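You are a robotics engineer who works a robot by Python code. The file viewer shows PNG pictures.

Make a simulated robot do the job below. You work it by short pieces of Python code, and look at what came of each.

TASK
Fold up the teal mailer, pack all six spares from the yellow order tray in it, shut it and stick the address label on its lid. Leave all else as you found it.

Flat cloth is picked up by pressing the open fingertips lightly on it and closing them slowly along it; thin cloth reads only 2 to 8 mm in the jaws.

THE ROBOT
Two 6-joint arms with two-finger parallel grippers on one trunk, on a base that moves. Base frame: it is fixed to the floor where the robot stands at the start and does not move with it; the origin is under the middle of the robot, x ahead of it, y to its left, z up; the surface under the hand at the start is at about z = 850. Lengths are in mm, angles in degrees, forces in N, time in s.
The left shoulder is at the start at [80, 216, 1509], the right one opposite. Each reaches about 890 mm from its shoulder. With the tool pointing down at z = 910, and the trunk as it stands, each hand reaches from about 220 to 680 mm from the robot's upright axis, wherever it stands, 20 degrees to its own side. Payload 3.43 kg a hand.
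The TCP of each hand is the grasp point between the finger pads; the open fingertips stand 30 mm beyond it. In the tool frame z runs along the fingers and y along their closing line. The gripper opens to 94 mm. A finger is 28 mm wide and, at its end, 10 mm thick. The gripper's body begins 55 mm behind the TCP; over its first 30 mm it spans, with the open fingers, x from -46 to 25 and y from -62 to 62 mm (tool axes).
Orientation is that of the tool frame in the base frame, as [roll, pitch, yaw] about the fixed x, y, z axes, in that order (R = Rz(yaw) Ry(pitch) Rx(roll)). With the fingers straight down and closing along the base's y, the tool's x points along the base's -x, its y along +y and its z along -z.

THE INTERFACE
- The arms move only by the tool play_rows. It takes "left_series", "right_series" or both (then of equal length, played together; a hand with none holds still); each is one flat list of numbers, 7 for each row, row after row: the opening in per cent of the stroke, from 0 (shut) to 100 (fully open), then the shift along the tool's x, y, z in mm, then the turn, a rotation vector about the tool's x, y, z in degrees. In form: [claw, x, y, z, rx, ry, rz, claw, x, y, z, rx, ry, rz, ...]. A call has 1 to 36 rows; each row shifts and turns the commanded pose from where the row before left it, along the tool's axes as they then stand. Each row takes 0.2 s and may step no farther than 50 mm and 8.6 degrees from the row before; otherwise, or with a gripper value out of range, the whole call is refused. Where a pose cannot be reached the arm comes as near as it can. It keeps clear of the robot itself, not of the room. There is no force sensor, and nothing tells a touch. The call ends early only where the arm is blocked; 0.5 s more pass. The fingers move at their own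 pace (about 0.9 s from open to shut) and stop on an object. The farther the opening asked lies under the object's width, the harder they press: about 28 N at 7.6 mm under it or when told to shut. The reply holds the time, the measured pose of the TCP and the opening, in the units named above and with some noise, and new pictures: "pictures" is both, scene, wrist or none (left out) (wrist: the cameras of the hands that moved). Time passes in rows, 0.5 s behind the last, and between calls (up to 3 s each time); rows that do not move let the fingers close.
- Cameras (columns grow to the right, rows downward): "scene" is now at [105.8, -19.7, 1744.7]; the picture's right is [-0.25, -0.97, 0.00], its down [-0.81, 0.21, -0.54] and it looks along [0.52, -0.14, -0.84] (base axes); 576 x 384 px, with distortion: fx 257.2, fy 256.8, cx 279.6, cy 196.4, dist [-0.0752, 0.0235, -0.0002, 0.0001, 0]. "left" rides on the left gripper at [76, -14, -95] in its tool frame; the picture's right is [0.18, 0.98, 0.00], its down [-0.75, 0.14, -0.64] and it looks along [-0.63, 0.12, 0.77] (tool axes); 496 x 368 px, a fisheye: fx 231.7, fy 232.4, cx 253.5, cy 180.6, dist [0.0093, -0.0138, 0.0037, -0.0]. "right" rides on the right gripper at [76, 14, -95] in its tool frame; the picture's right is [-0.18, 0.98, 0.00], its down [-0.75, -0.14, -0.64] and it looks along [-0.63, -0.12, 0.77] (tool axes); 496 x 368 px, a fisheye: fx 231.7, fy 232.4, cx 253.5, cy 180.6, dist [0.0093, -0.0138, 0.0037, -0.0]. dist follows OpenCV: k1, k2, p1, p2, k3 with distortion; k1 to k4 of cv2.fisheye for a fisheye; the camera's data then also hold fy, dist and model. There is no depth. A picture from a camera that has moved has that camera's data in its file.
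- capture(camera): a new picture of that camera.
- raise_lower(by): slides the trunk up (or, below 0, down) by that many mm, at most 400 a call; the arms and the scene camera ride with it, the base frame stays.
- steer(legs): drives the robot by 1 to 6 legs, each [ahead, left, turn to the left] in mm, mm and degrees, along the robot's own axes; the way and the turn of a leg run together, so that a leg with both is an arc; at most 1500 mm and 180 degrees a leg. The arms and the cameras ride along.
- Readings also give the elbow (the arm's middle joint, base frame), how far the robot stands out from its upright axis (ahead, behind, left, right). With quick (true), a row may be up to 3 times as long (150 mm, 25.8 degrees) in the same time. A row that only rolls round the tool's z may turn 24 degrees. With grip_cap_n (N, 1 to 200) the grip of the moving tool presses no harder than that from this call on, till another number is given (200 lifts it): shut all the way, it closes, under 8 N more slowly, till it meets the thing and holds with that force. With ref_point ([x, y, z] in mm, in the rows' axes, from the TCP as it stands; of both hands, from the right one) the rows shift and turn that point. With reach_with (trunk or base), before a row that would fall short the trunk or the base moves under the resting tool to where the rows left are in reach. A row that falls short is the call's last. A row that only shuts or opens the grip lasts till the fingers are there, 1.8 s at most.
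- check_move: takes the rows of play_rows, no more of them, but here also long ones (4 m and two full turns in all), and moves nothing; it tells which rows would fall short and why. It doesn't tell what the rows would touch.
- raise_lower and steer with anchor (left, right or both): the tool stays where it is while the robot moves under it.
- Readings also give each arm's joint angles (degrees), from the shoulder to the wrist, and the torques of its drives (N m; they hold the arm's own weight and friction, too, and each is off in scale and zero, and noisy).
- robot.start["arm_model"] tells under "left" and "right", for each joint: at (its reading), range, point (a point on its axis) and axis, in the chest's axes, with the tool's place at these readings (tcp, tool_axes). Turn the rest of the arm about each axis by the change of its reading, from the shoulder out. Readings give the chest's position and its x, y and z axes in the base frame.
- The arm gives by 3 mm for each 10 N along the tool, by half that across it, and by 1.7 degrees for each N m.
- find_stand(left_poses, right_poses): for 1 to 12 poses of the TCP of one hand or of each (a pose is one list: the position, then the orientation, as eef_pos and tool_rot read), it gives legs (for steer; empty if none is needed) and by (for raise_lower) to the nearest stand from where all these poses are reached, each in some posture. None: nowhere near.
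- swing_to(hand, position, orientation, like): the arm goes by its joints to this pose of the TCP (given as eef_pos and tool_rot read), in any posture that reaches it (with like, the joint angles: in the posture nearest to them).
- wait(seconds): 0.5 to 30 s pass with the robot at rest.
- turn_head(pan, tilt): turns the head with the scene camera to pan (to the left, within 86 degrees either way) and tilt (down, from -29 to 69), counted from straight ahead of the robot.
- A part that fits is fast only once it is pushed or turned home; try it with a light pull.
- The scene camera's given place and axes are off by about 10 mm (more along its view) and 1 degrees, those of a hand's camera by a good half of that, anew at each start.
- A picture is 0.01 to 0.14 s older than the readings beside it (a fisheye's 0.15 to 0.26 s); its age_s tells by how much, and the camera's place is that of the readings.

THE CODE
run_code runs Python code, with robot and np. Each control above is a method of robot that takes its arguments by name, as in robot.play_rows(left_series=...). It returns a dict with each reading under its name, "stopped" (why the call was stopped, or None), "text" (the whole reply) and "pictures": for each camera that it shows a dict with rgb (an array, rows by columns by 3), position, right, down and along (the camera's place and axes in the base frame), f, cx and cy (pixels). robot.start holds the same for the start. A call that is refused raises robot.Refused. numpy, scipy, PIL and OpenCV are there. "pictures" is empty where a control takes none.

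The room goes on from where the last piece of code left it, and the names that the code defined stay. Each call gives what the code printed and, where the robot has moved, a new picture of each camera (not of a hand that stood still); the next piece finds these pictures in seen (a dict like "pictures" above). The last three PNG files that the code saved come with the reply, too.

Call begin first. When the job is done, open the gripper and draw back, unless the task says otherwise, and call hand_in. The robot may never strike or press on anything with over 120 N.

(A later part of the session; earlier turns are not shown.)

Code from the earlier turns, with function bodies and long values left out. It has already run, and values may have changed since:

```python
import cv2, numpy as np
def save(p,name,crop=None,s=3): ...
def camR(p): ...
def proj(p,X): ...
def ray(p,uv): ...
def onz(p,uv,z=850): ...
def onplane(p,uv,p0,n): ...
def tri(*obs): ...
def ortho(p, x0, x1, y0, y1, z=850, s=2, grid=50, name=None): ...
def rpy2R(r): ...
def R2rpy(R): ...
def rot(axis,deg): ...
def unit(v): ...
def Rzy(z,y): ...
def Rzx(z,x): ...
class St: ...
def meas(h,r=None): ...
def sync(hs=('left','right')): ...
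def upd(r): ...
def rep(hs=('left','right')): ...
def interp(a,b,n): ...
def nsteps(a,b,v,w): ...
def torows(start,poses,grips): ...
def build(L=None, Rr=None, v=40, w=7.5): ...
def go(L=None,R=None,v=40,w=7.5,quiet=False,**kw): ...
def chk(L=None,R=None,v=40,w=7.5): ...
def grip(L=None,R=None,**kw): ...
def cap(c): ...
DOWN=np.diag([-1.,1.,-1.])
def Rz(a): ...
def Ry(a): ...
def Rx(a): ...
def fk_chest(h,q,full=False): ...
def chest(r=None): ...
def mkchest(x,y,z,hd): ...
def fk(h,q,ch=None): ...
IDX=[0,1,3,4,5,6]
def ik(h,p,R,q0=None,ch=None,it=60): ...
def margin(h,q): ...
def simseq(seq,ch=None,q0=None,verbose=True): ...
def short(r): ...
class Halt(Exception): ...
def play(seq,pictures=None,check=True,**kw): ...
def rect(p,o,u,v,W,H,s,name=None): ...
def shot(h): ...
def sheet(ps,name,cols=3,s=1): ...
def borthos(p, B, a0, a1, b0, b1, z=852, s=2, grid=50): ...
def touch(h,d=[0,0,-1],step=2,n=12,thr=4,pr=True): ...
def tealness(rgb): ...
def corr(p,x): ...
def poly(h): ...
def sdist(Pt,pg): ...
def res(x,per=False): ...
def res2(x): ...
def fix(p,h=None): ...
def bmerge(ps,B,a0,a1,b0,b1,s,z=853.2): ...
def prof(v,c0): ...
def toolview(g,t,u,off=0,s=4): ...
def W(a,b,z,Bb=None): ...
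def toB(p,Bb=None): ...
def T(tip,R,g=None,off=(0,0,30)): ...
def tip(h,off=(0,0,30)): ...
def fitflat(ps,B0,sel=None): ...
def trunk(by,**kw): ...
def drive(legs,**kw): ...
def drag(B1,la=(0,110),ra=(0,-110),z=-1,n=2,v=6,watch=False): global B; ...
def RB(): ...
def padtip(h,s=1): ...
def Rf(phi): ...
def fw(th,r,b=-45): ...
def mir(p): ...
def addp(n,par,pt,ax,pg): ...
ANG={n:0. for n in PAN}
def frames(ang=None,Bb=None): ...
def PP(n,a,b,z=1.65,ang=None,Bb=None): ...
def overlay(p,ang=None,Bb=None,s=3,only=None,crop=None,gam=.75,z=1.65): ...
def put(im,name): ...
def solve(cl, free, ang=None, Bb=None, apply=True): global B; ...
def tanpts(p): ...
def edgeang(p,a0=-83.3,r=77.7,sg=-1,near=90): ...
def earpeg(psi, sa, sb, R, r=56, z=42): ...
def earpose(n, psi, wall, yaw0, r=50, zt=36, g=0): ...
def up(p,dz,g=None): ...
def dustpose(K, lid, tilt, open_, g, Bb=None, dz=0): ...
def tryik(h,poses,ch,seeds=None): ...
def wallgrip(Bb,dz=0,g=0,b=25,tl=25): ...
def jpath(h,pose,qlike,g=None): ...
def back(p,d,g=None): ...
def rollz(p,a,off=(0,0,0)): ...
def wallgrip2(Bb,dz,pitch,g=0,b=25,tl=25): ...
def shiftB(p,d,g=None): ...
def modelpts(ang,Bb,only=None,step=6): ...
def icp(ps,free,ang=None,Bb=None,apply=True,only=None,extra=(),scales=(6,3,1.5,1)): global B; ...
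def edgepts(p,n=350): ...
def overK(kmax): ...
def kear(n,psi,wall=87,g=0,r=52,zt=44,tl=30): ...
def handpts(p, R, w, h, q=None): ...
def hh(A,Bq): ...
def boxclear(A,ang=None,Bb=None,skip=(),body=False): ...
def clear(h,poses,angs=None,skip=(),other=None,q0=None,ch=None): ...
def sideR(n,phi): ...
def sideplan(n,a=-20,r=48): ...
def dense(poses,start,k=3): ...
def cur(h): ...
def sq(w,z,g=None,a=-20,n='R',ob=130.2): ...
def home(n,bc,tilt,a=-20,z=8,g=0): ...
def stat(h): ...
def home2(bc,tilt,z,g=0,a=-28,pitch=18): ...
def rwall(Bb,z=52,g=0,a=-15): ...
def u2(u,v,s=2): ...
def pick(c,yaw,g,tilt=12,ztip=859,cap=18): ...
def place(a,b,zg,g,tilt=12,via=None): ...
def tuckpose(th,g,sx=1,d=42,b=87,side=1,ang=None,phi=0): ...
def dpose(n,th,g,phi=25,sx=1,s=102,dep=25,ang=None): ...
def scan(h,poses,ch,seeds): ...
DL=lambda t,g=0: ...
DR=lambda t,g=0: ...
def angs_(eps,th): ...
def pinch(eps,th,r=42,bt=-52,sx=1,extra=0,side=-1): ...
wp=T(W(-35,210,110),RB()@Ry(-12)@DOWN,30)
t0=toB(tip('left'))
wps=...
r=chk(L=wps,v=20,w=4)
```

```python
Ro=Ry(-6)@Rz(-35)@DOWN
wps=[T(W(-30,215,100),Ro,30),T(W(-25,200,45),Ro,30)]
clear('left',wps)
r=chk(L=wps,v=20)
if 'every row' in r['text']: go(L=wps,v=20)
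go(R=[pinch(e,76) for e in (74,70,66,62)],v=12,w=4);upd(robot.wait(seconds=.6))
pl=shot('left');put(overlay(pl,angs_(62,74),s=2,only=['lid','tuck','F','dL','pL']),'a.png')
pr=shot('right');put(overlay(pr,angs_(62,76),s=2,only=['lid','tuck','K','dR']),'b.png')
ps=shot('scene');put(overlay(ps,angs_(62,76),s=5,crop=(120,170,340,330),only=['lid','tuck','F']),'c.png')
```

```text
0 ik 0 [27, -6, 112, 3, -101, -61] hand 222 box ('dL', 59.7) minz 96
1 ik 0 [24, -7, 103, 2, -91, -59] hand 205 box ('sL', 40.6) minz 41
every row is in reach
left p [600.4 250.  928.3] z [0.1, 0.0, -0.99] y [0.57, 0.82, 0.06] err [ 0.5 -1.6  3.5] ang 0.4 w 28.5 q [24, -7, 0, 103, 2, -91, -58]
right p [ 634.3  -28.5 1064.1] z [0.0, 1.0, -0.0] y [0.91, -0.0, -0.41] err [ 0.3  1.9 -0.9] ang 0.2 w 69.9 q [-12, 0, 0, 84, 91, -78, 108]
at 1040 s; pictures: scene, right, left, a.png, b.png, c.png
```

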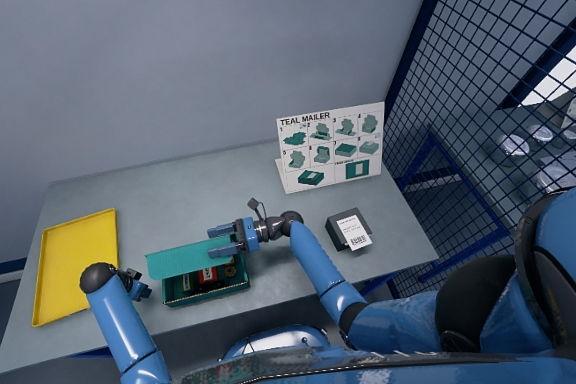

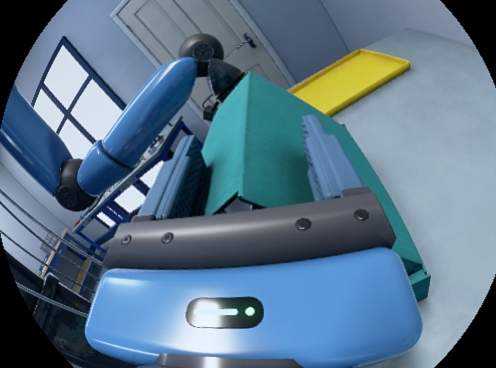

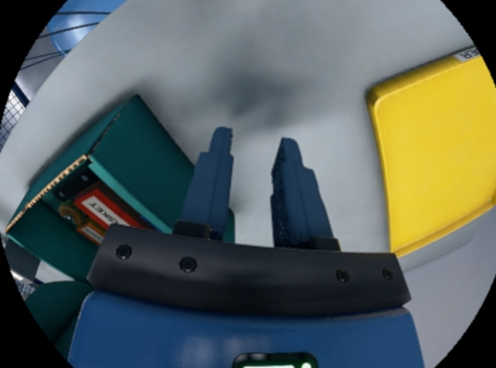

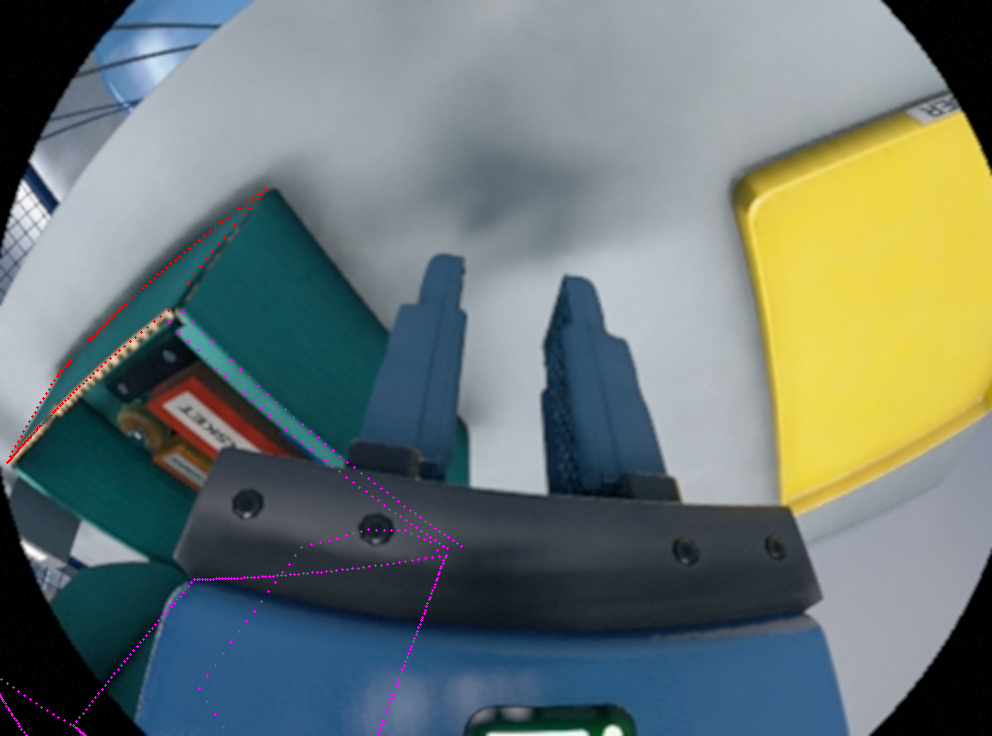

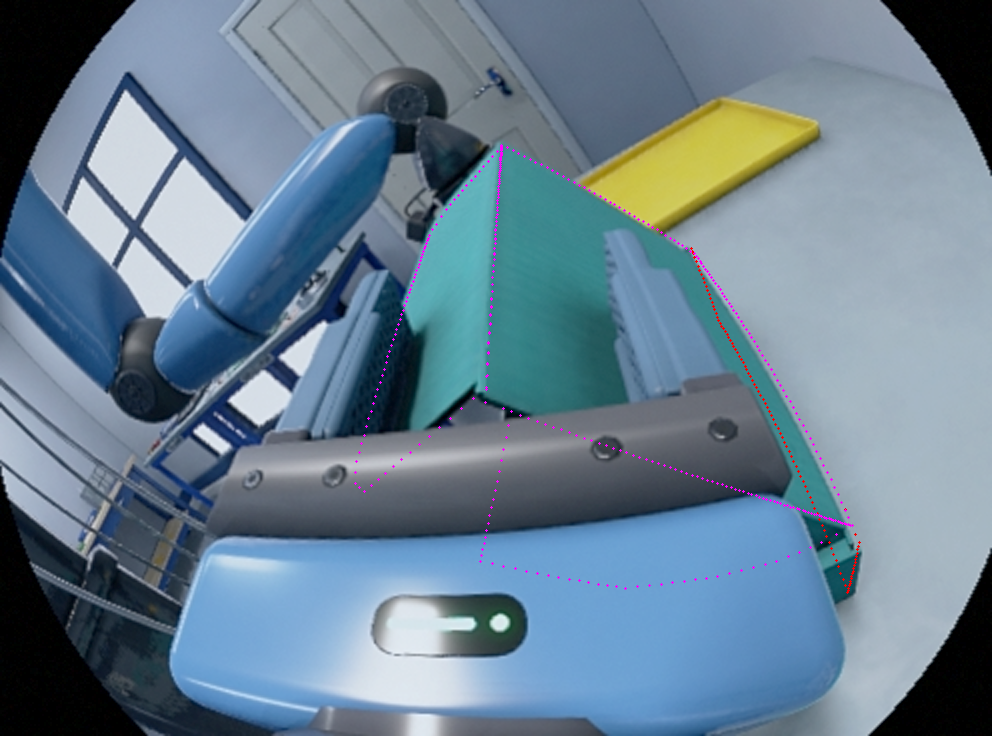

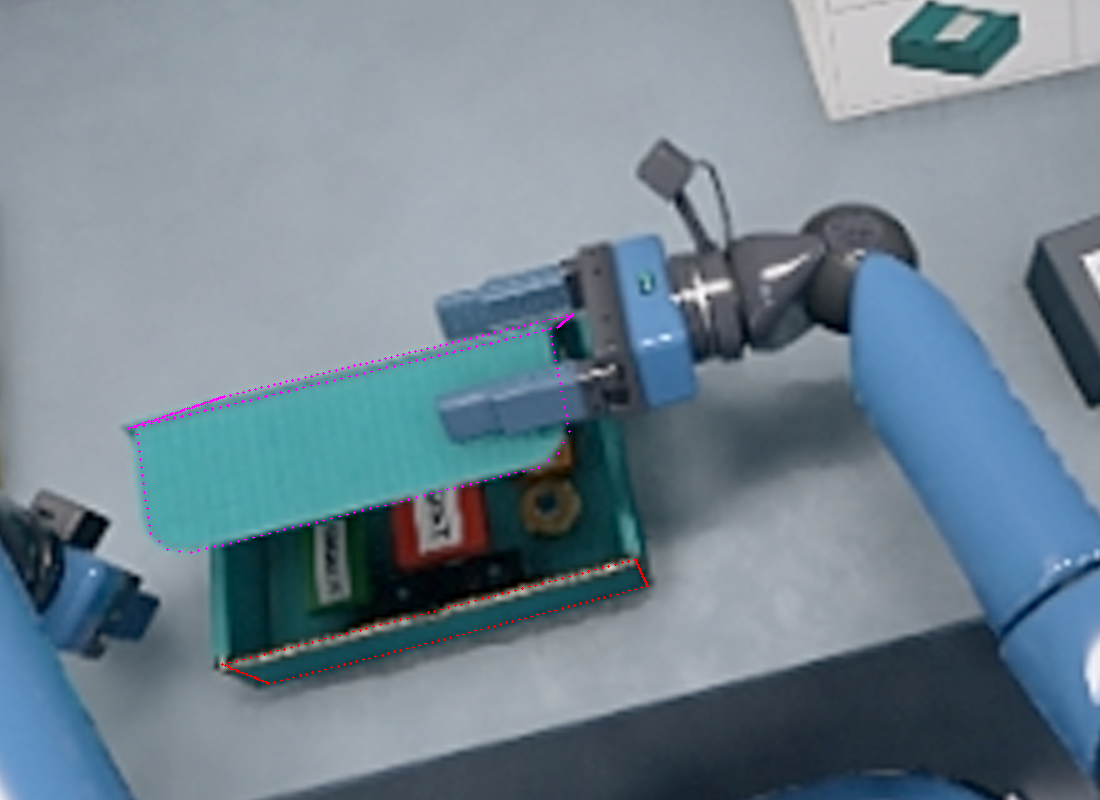

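```python
Ro=Ry(-8)@Rz(-25)@DOWN
wp=T(W(-25,205,105),Ro,30)
r=chk(L=wp,v=20)
if 'every row' in r['text']: go(L=wp,v=20,quiet=True)
go(R=[pinch(e,76) for e in (59,56,53,50,47,44)],v=10,w=3);upd(robot.wait(seconds=.6))
def look(e,t):
    global pl,pr,ps
    pl=shot('left');put(overlay(pl,angs_(e,t),s=3,only=['lid','tuck','F','dL','pL'],crop=(0,0,330,300),gam=.55),'a.png')
    pr=shot('right');put(overlay(pr,angs_(e,t),s=2,only=['lid','tuck','K','F']),'b.png')
    ps=shot('scene');put(overlay(ps,angs_(e,t),s=6,crop=(130,200,300,330),only=['lid','tuck','F']),'c.png')
look(44,75)
```

```text
every row is in reach
right p [ 595.8  -29.  1032.4] z [0.0, 1.0, -0.0] y [0.99, -0.0, -0.1] err [-0.3  1.4 -1. ] ang 0.2 w 70.3 q [-14, -4, 0, 83, 93, -76, 84]
at 1045 s; pictures: scene, right, left, a.png, b.png, c.png
```

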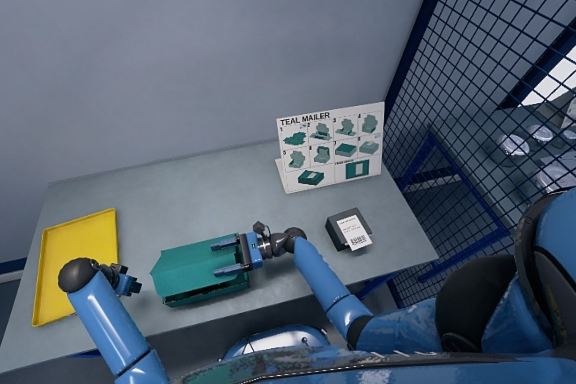

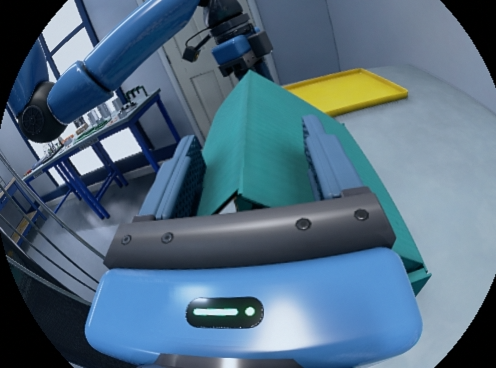

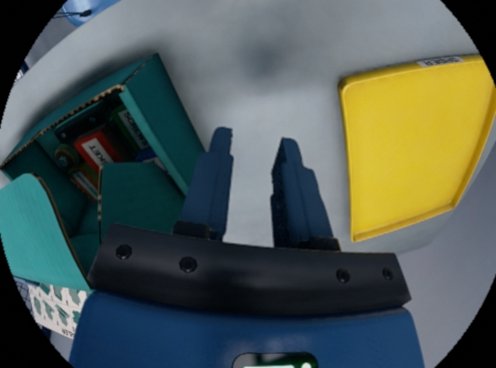

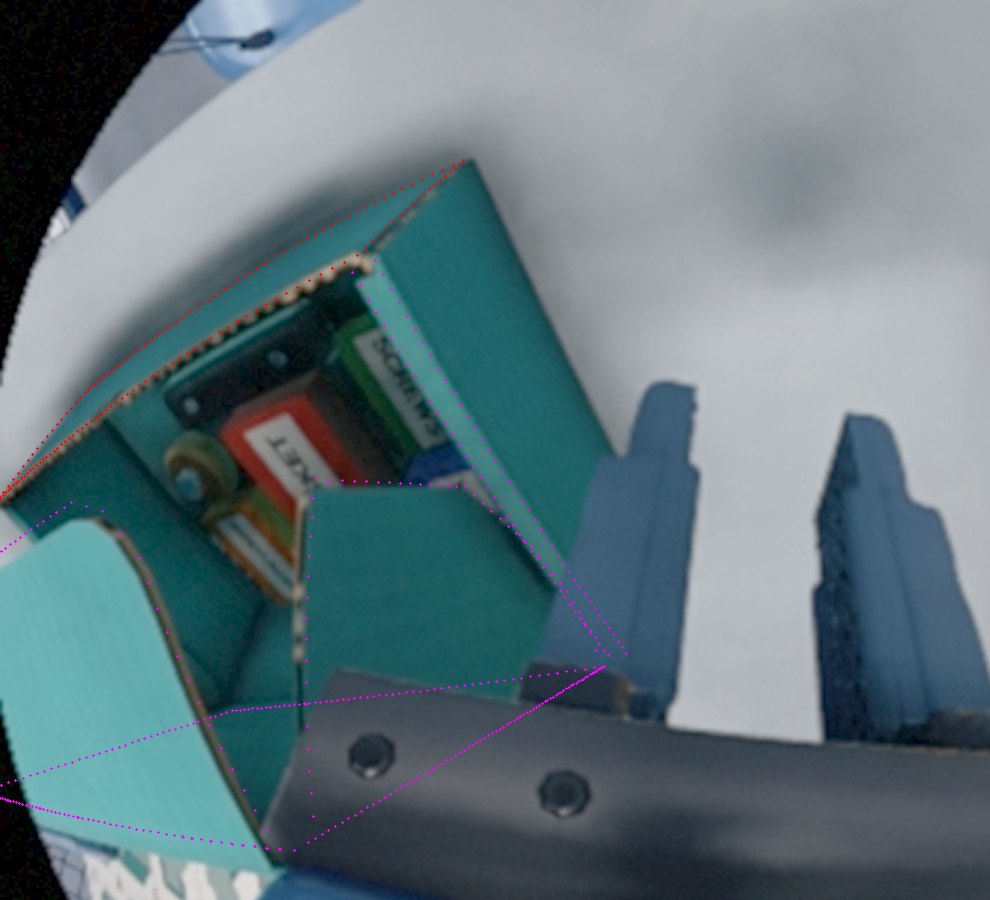

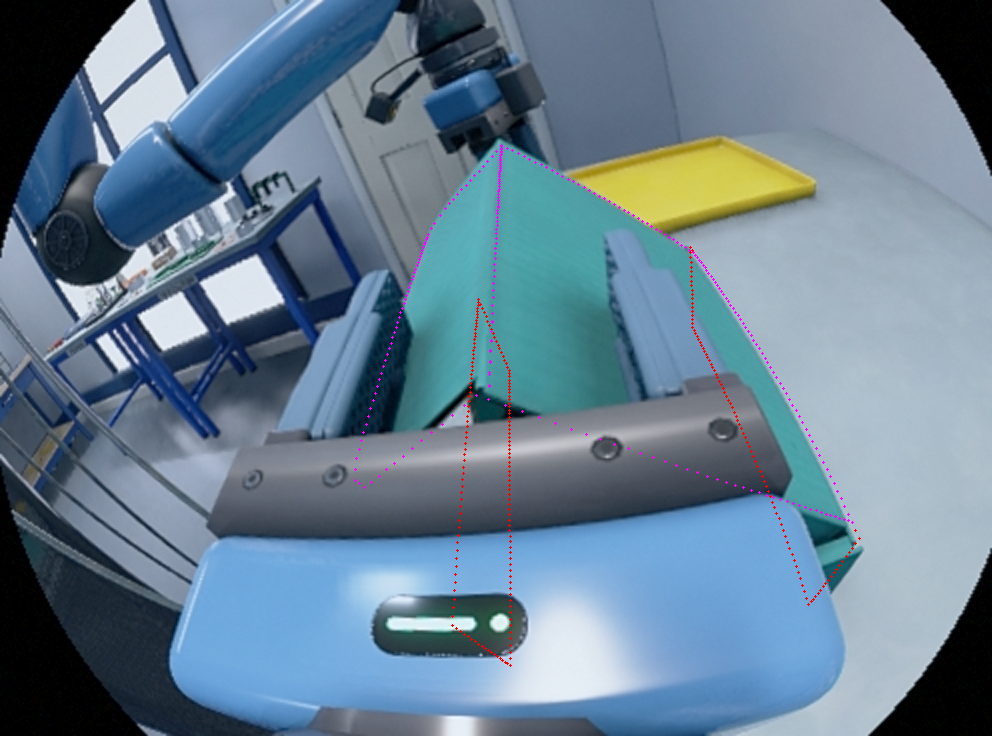

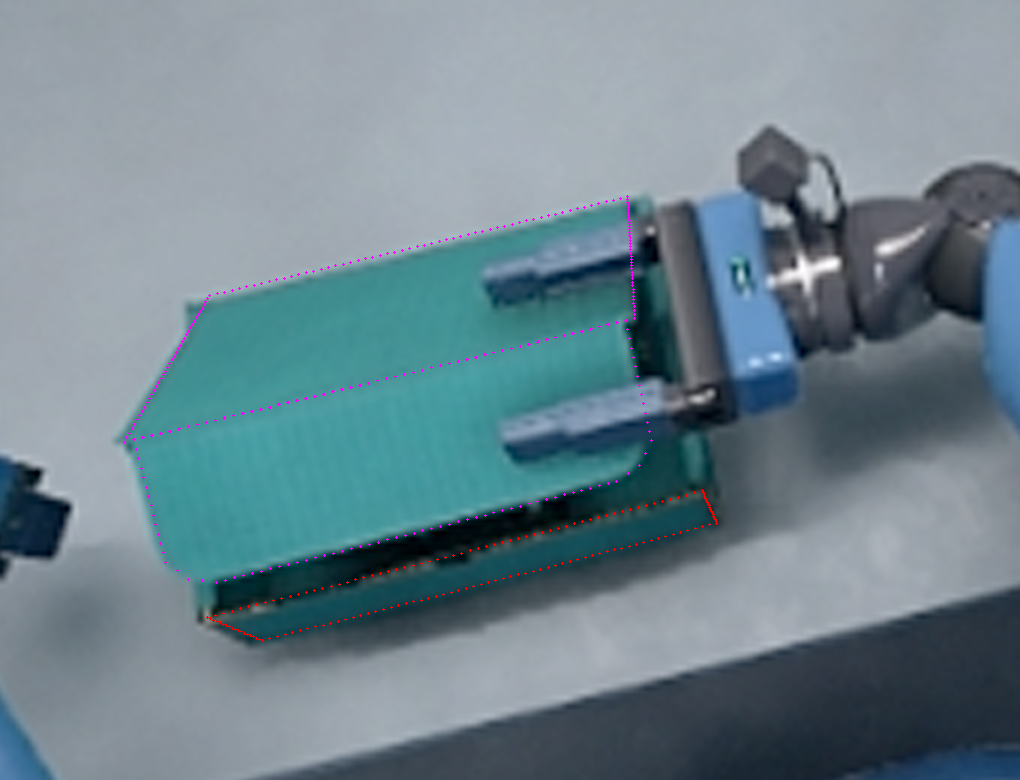

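```python
go(R=[pinch(e,76) for e in (42,40)],v=10,w=3,quiet=True)
go(R=[pinch(39,84)],v=10,w=8,quiet=True)
go(R=[pinch(38,92)],v=10,w=8);upd(robot.wait(seconds=.6))
look(38,90)
```

```text
right p [ 588.7  -27.4 1014.5] z [-0.0, 1.0, 0.0] y [0.99, 0.0, 0.15] err [ 0.9  3.  -2. ] ang 0.5 w 61.6 q [-14, -4, 0, 79, 94, -76, 66]
at 1049 s; pictures: scene, right, a.png, b.png, c.png
```

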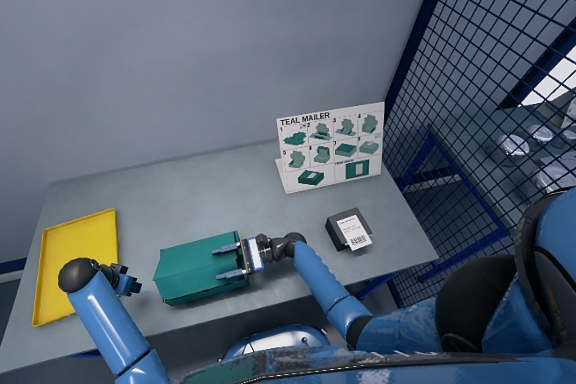

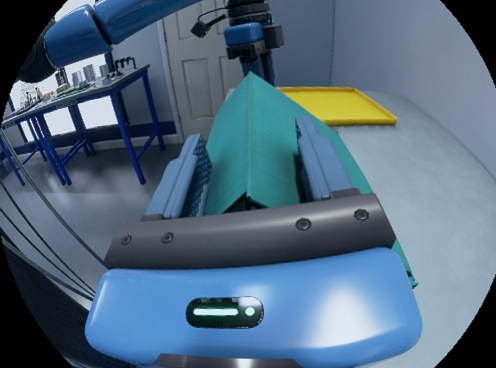

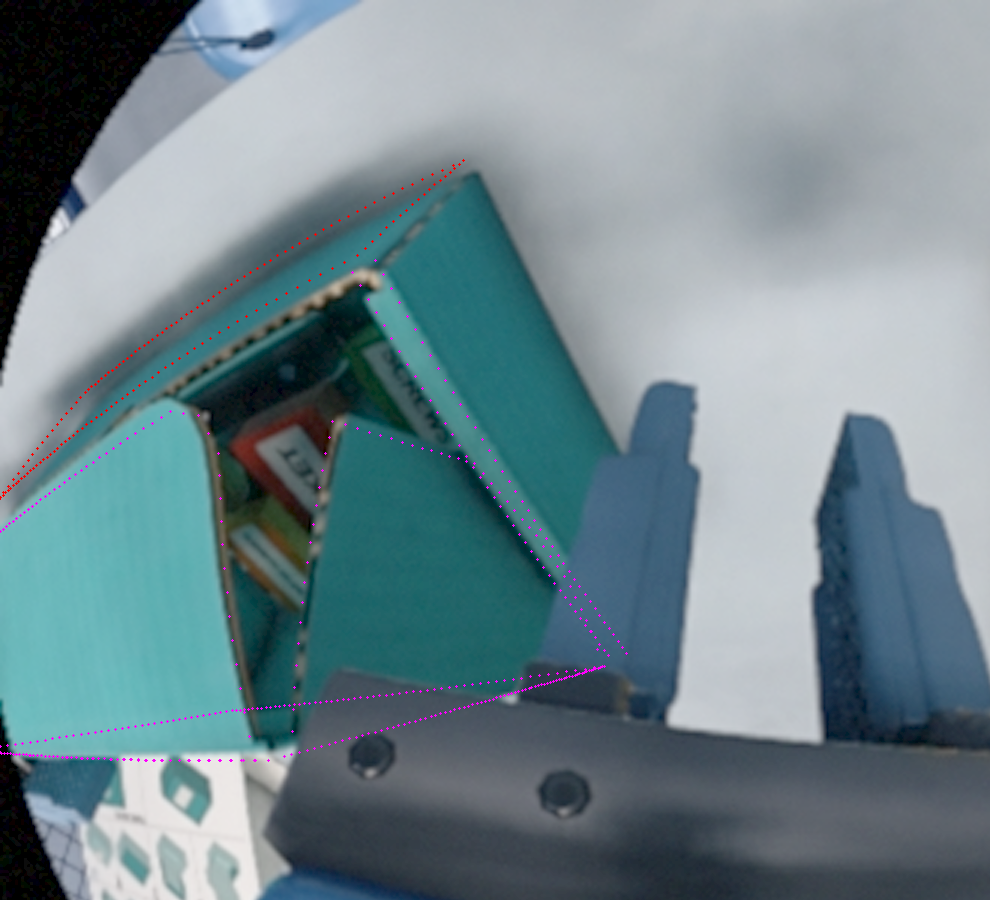

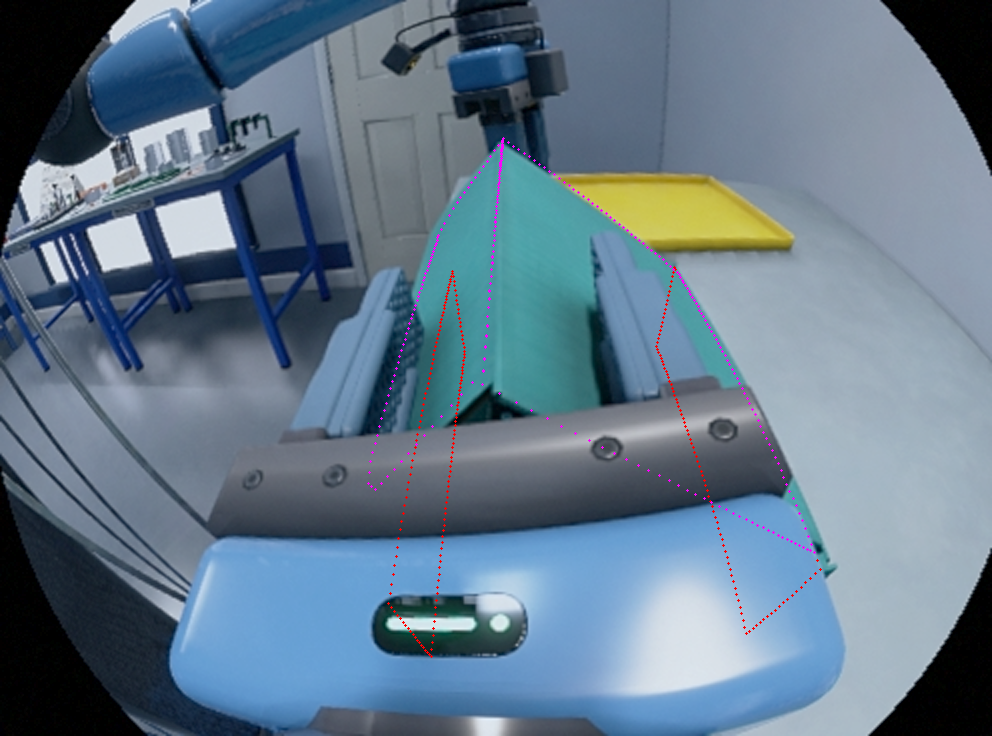

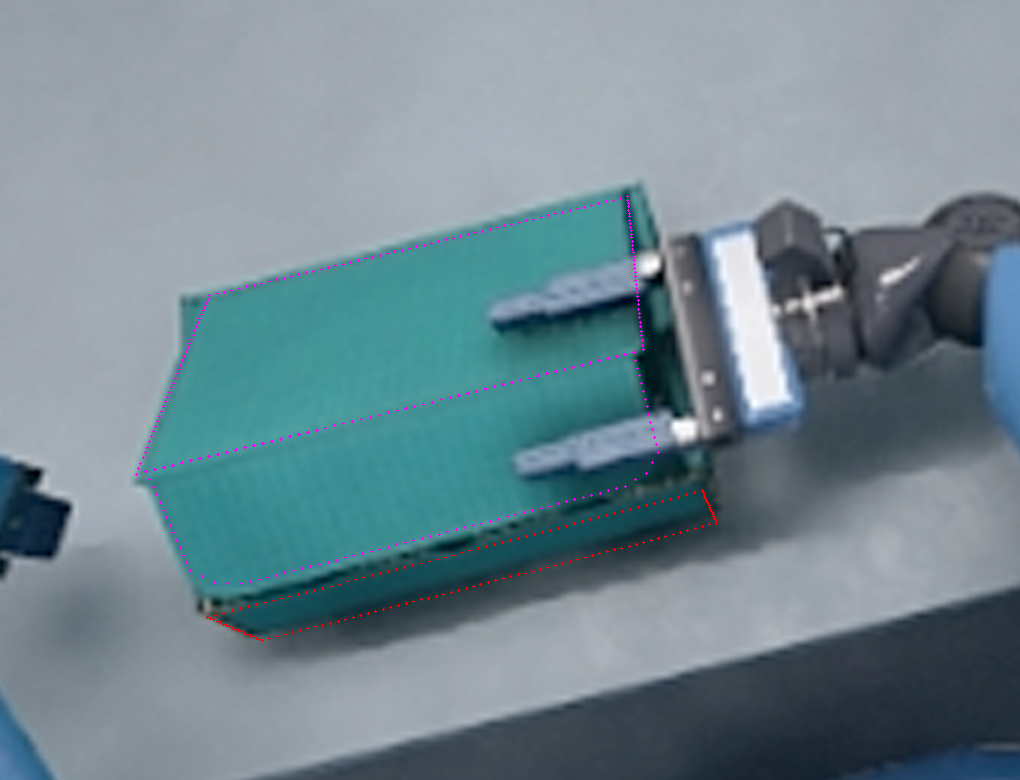

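```python
a_,b_=icp([pl,pr],['x','y','yaw','lid','tuck'],ang=angs_(38,88),apply=False)
ANG.update(angs_(37,86))
Rb=RB()@Rz(-180)@DOWN
wps=[T(W(60,215,120),Rz(-80)@DOWN,70),T(W(130,170,115),Rz(-140)@DOWN,70),T(W(135,40,110),Rz(-178)@DOWN,70),T(W(135,-45,110),Rz(-179.5)@DOWN,70)]
clear('left',wps+[T(W(125,-45,45),Rb,70),T(W(108,-45,45),Rb,70)])
r=chk(L=wps+[T(W(125,-45,45),Rb,70),T(W(108,-45,45),Rb,70)])
```

```text
{'x': (631.8, 0.2), 'y': (52.9, 0.1), 'yaw': (1.0, 0.1), 'lid': (55.3, 0.0), 'tuck': (84.3, 0.3)} med 0.70
0 ik 0 [20, 11, 95, 0, -107, -100] hand 199 box ('lid', 75.4) minz 118
1 ik 0 [12, 20, 82, 0, -102, -152] hand 183 box ('K', 65.9) minz 113
2 ik 8 [-4, 19, 82, 0, -101, -172] hand 120 box ('K', 43.9) minz 108
3 ik 0 [-14, 21, 79, 0, -100, -166] hand 91 box ('K', 44.7) minz 108
4 ik 0 [-14, 20, 69, 0, -89, -166] hand 71 box ('K', 20.8) minz 43
5 ik 0 [-15, 17, 74, 0, -91, -165] hand 60 box ('K', 3.8) minz 43
left hand would fall short: row 22 (row 22: joint 6 at its end (1 is at the shoulder); short by 6.0 mm and 2.0 degrees; another posture of the arm reaches the last pose; with reach_with the robot looks for a place from which the rows are in reach)
at 1049 s; pictures: scene
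```

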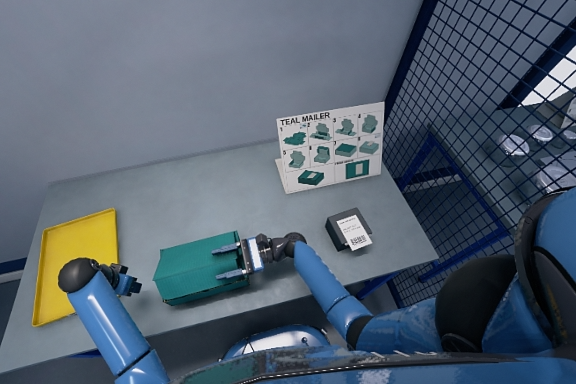

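```python
B=np.array([632.5,52.5,0.8]);ANG.update(angs_(37.2,85))
Rb=Rz(-179.2)@DOWN
wps=[T(W(60,215,120),Rz(-80)@DOWN,70),T(W(130,170,115),Rz(-135)@DOWN,70),T(W(135,40,110),Rz(-163)@DOWN,70),T(W(135,-45,110),Rb,70),T(W(130,-45,60),Rb,70)]
r=chk(L=wps)
if 'every row' in r['text']:
    go(L=wps,v=30);robot.wait(seconds=.6)
    pl=shot('left');put(overlay(pl,s=2,only=['K','lid','pL','pR','sL','sR']),'a.png')
    pr=shot('right');put(overlay(pr,s=2,only=['K','lid','tuck']),'b.png')
```

```text
every row is in reach
left p [762.9   5.8 944.2] z [0.01, 0.0, -1.0] y [0.02, -1.0, -0.0] err [-0.2 -3.5  4.2] ang 0.6 w 65.1 q [-14, 21, 0, 71, 0, -92, -165]
at 1057 s; pictures: scene, left, a.png, b.png
```

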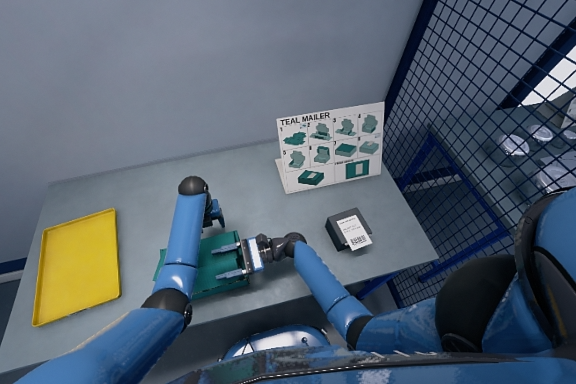

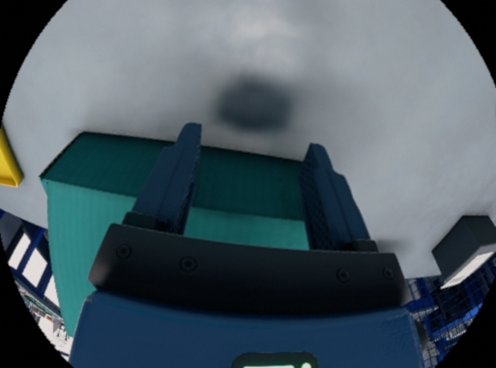

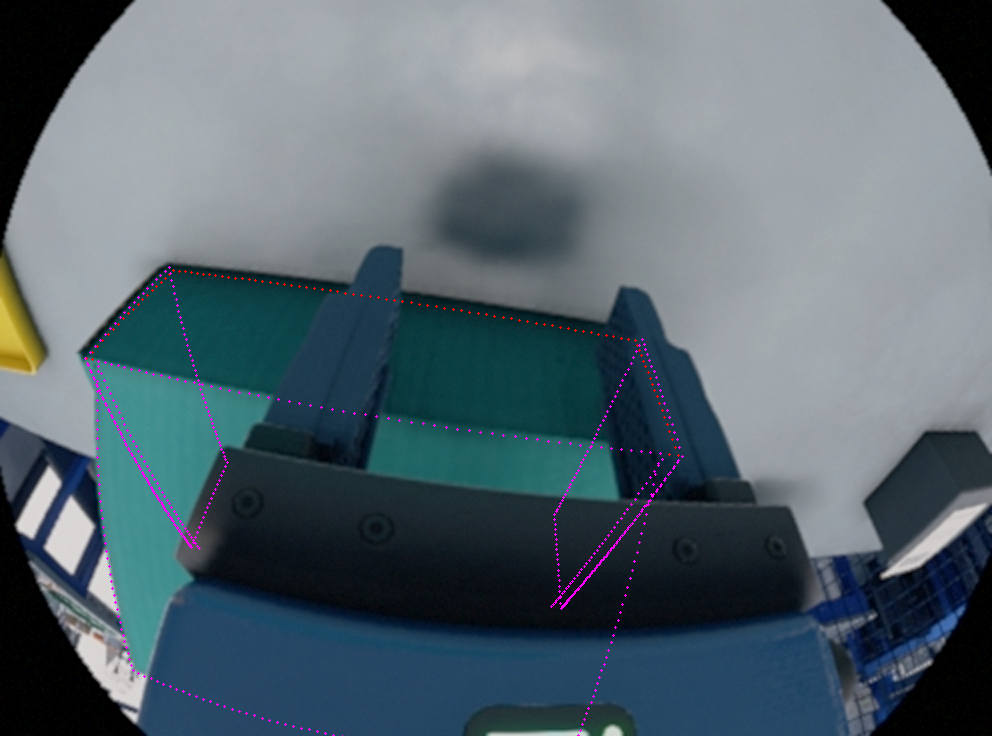

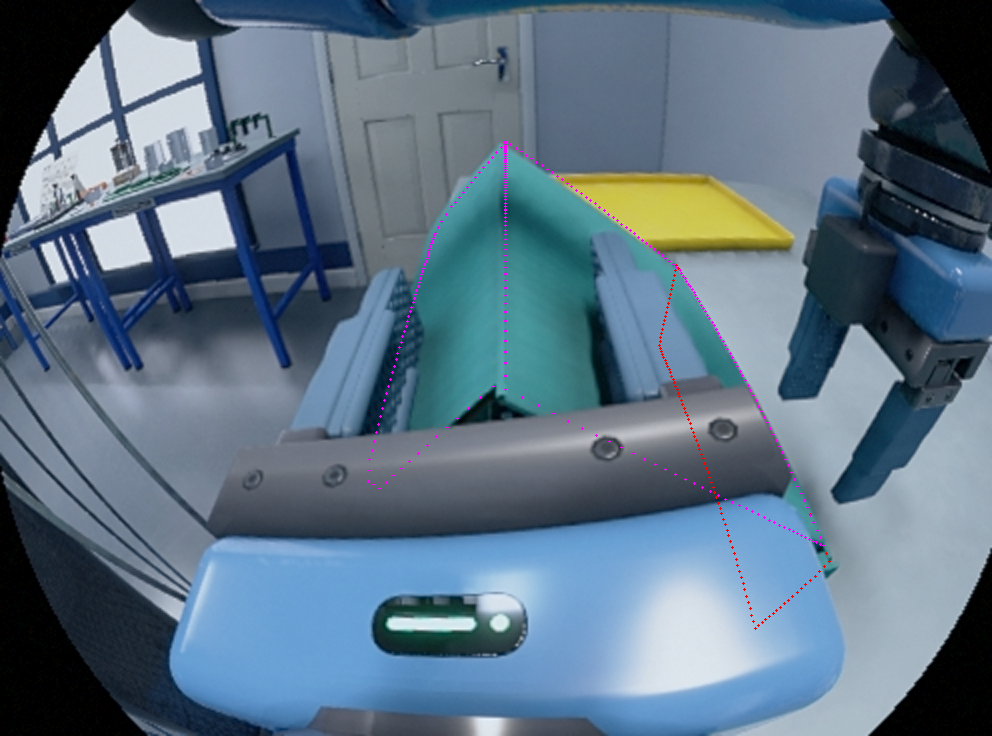

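```python
B=np.array([628,51.6,0.]);Rb=Rz(-180)@DOWN
go(L=[T(W(120,-45,45),Rb,70)],v=15,quiet=True)
go(L=[T(W(102.5,-45,45),Rb,70)],v=4);upd(robot.wait(seconds=.6));print(toB(tip('left')));rep(['right'])
def look(e,t):
    global pl,pr,ps
    pl=shot('left');put(overlay(pl,angs_(e,t),s=2,only=['lid','K','pL','sL']),'a.png')
    pr=shot('right');put(overlay(pr,angs_(e,t),s=3,only=['lid','tuck','F'],crop=(130,40,440,260)),'b.png')
    ps=shot('scene');put(overlay(ps,angs_(e,t),s=7,crop=(140,215,290,320),only=['lid','tuck','F']),'c.png')
look(38,90)
```

```text
left p [733.1   7.2 929.4] z [0.01, 0.0, -1.0] y [0.01, -1.0, -0.0] err [2.6 0.6 4.4] ang 0.6 w 65.1 q [-15, 16, 0, 76, 0, -92, -165]
[105.2 -44.3  49.3]
right p [ 588.4  -27.3 1014.2] z [-0.0, 1.0, 0.0] y [0.99, 0.0, 0.14] err [ 0.6  3.1 -2.3] ang 0.4 w 61.6 q [-14, -4, 0, 79, 94, -76, 66]
at 1061 s; pictures: scene, left, a.png, b.png, c.png
```

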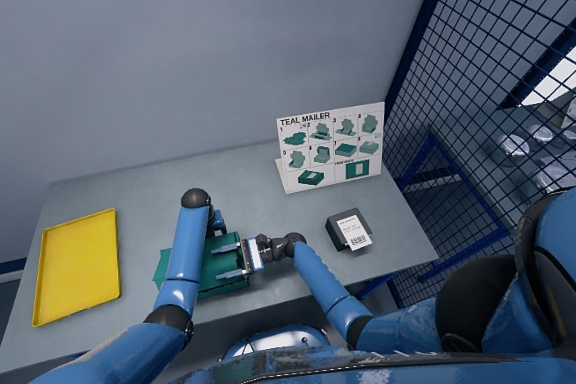

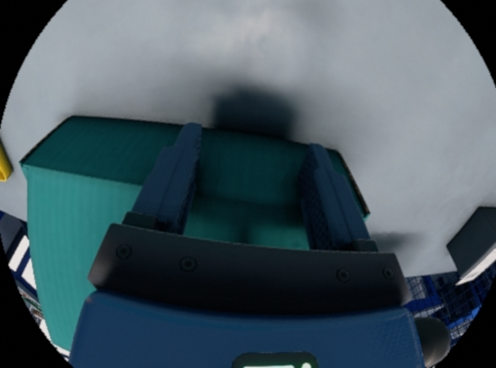

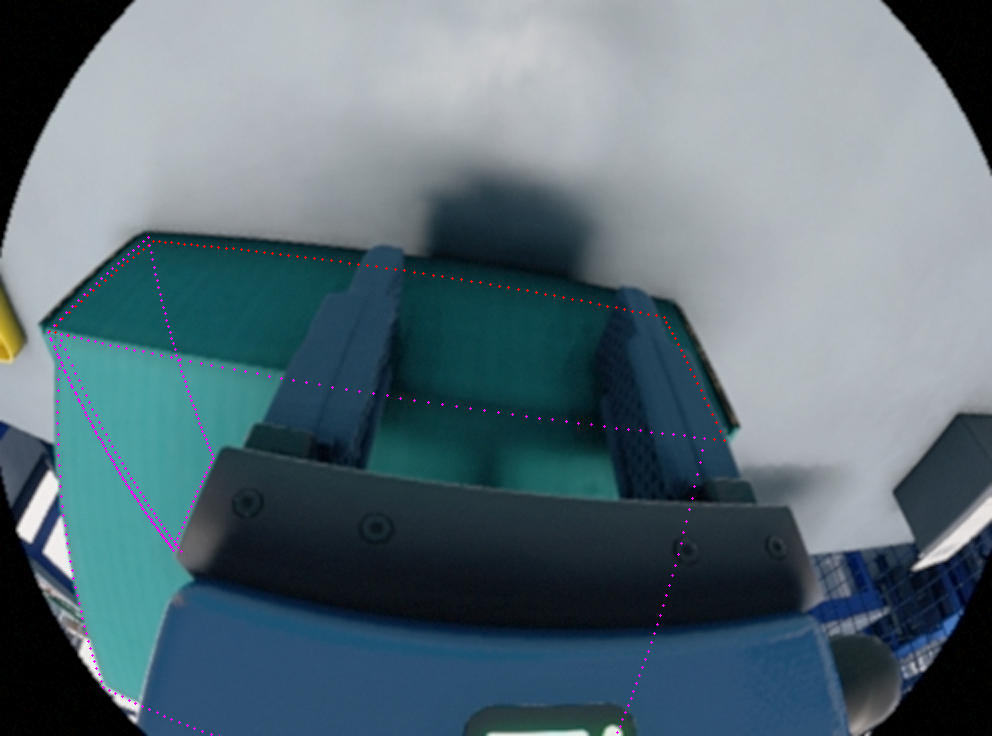

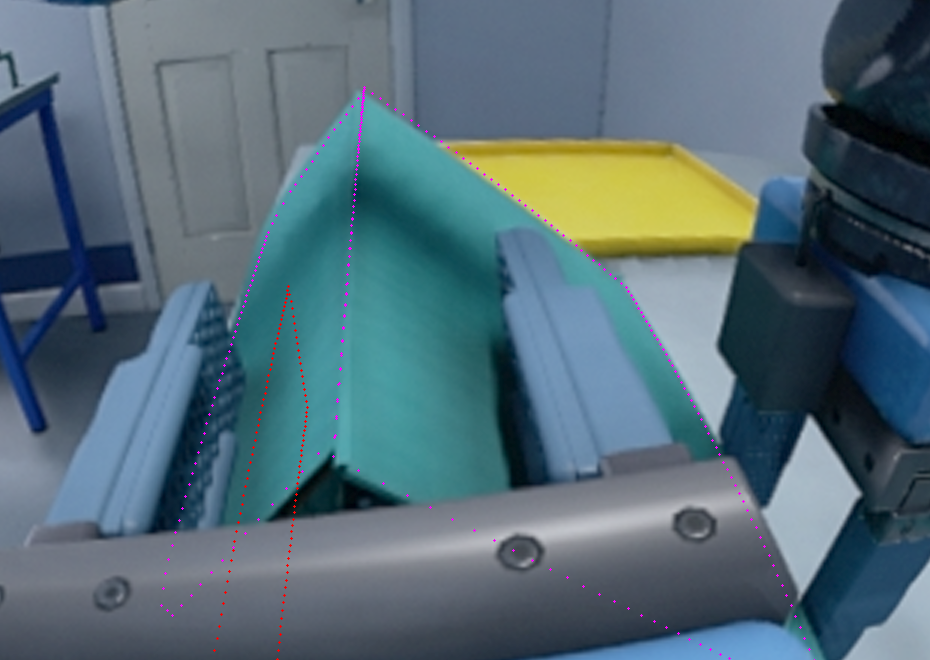

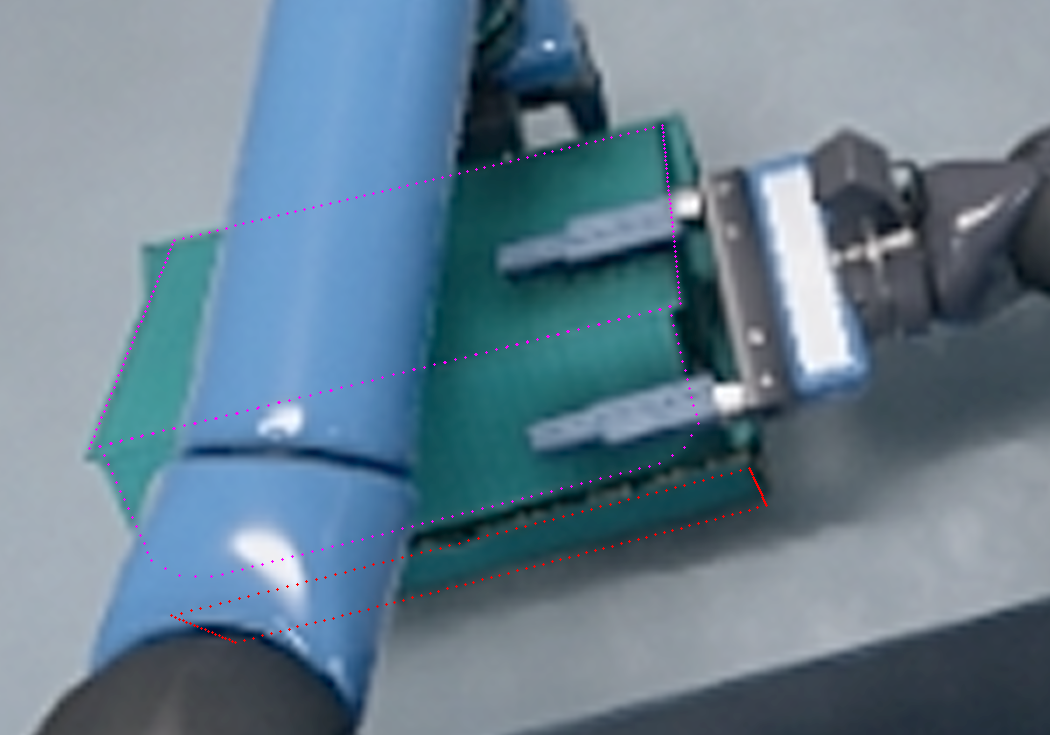

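```python
go(L=[T(W(98,-45,43),Rb,70)],v=3);upd(robot.wait(seconds=.6));print(toB(tip('left')))
go(R=[pinch(e,92) for e in (36,34,33)],v=10,w=3);upd(robot.wait(seconds=.6));print(toB(tip('left')))
look(33,90)
a_,b_=icp([pl,pr],['x','y','yaw','lid','tuck','K'],ang=angs_(33,88),apply=False)
```

```text
left p [730.8   6.7 930. ] z [0.01, -0.0, -1.0] y [0.01, -1.0, 0.0] err [4.8 0.1 7. ] ang 0.9 w 65.3 q [-15, 16, 0, 77, 0, -92, -165]
[103.  -44.9  50. ]
right p [ 580.1  -27.6 1004.3] z [-0.01, 1.0, 0.0] y [0.97, 0.01, 0.23] err [-0.6  2.8 -0.8] ang 0.4 w 61.7 q [-15, -5, 0, 78, 94, -76, 59]
[102.8 -45.2  48.7]
{'x': (632.1, 0.3), 'y': (54.3, 0.2), 'yaw': (1.2, 0.1), 'lid': (56.3, 0.3), 'tuck': (88.8, 0.3), 'K': (90.6, 0.2)} med 0.58
at 1066 s; pictures: scene, right, a.png, b.png, c.png
```

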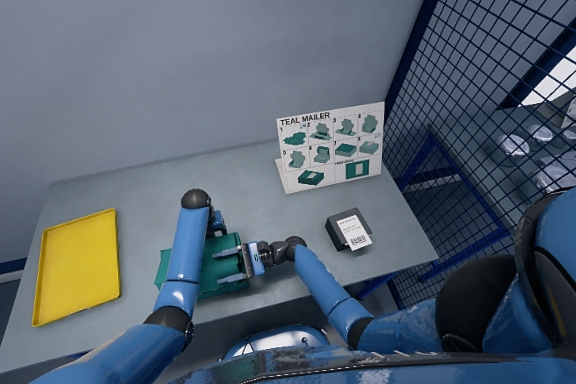

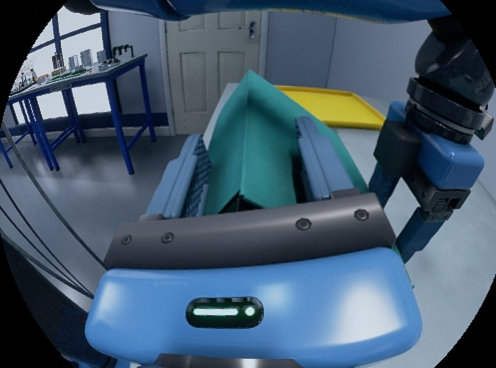

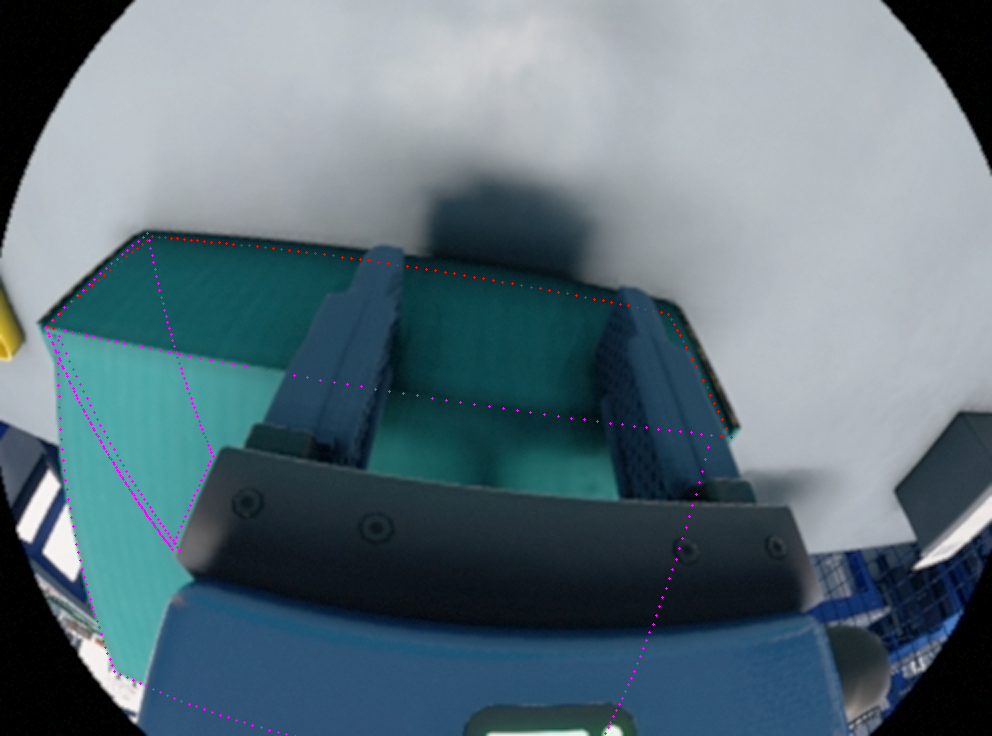

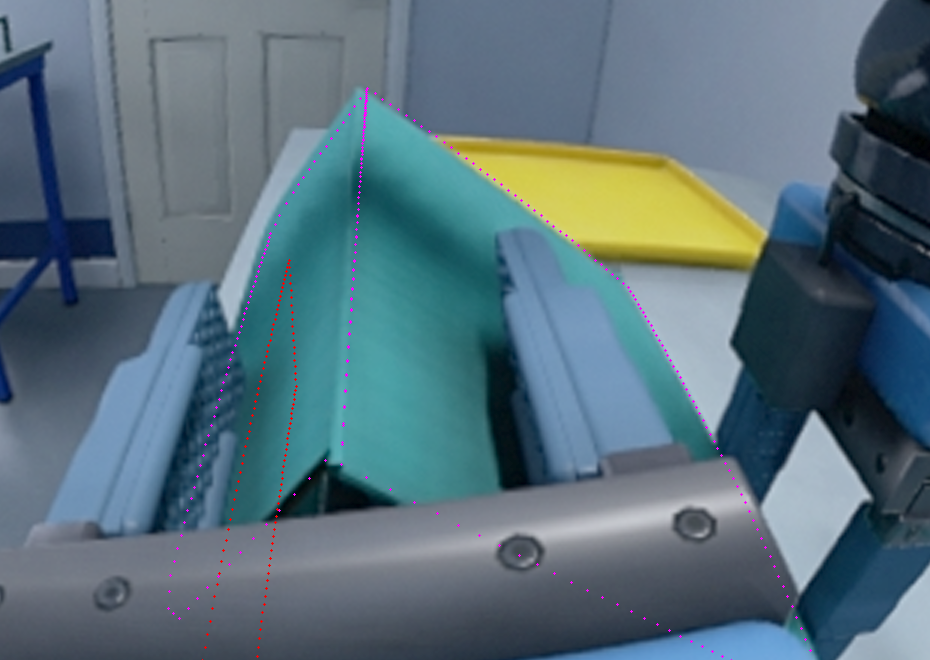

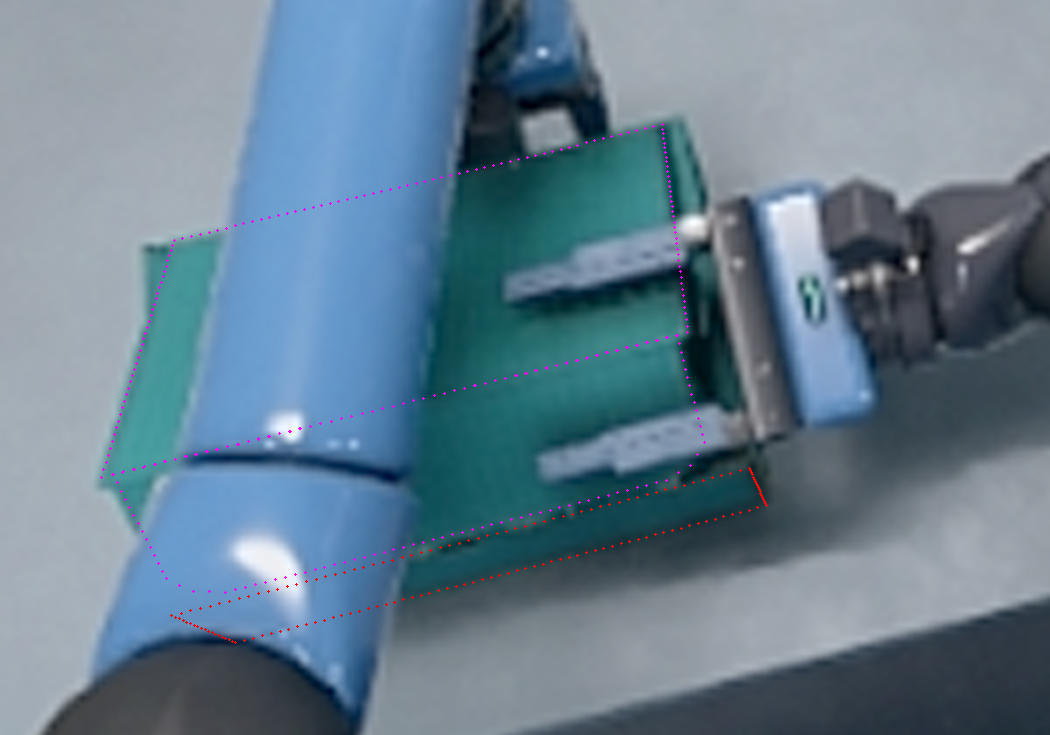

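```python
B=np.array([631.5,53.3,1.0]);ANG['K']=90
go(R=[pinch(33,100,bt=-53)],v=10,w=8,quiet=True);robot.wait(seconds=.5)
go(R=[pinch(32,107,bt=-53)],v=10,w=8);upd(robot.wait(seconds=.6));print(toB(tip('left')))
look(32,104)
a_,b_=icp([pl,pr],['x','y','yaw','lid','tuck'],ang=angs_(32,102),apply=False)
print('tuck tip',toB(PP('tuck',396.4,0,0,a_,b_),b_))
```

```text
right p [ 582.4  -28.5 1001. ] z [-0.02, 1.0, -0.0] y [0.93, 0.02, 0.36] err [-1.4  2.   0.5] ang 0.3 w 53.8 q [-14, -4, 0, 76, 94, -77, 50]
[ 98.3 -48.7  48.8]
{'x': (631.3, 0.3), 'y': (54.1, 0.3), 'yaw': (0.8, 0.2), 'lid': (57.3, 0.1), 'tuck': (104.3, 0.3)} med 0.72
tuck tip [-78.4  -0.  100.7]
at 1070 s; pictures: scene, right, a.png, b.png, c.png
```

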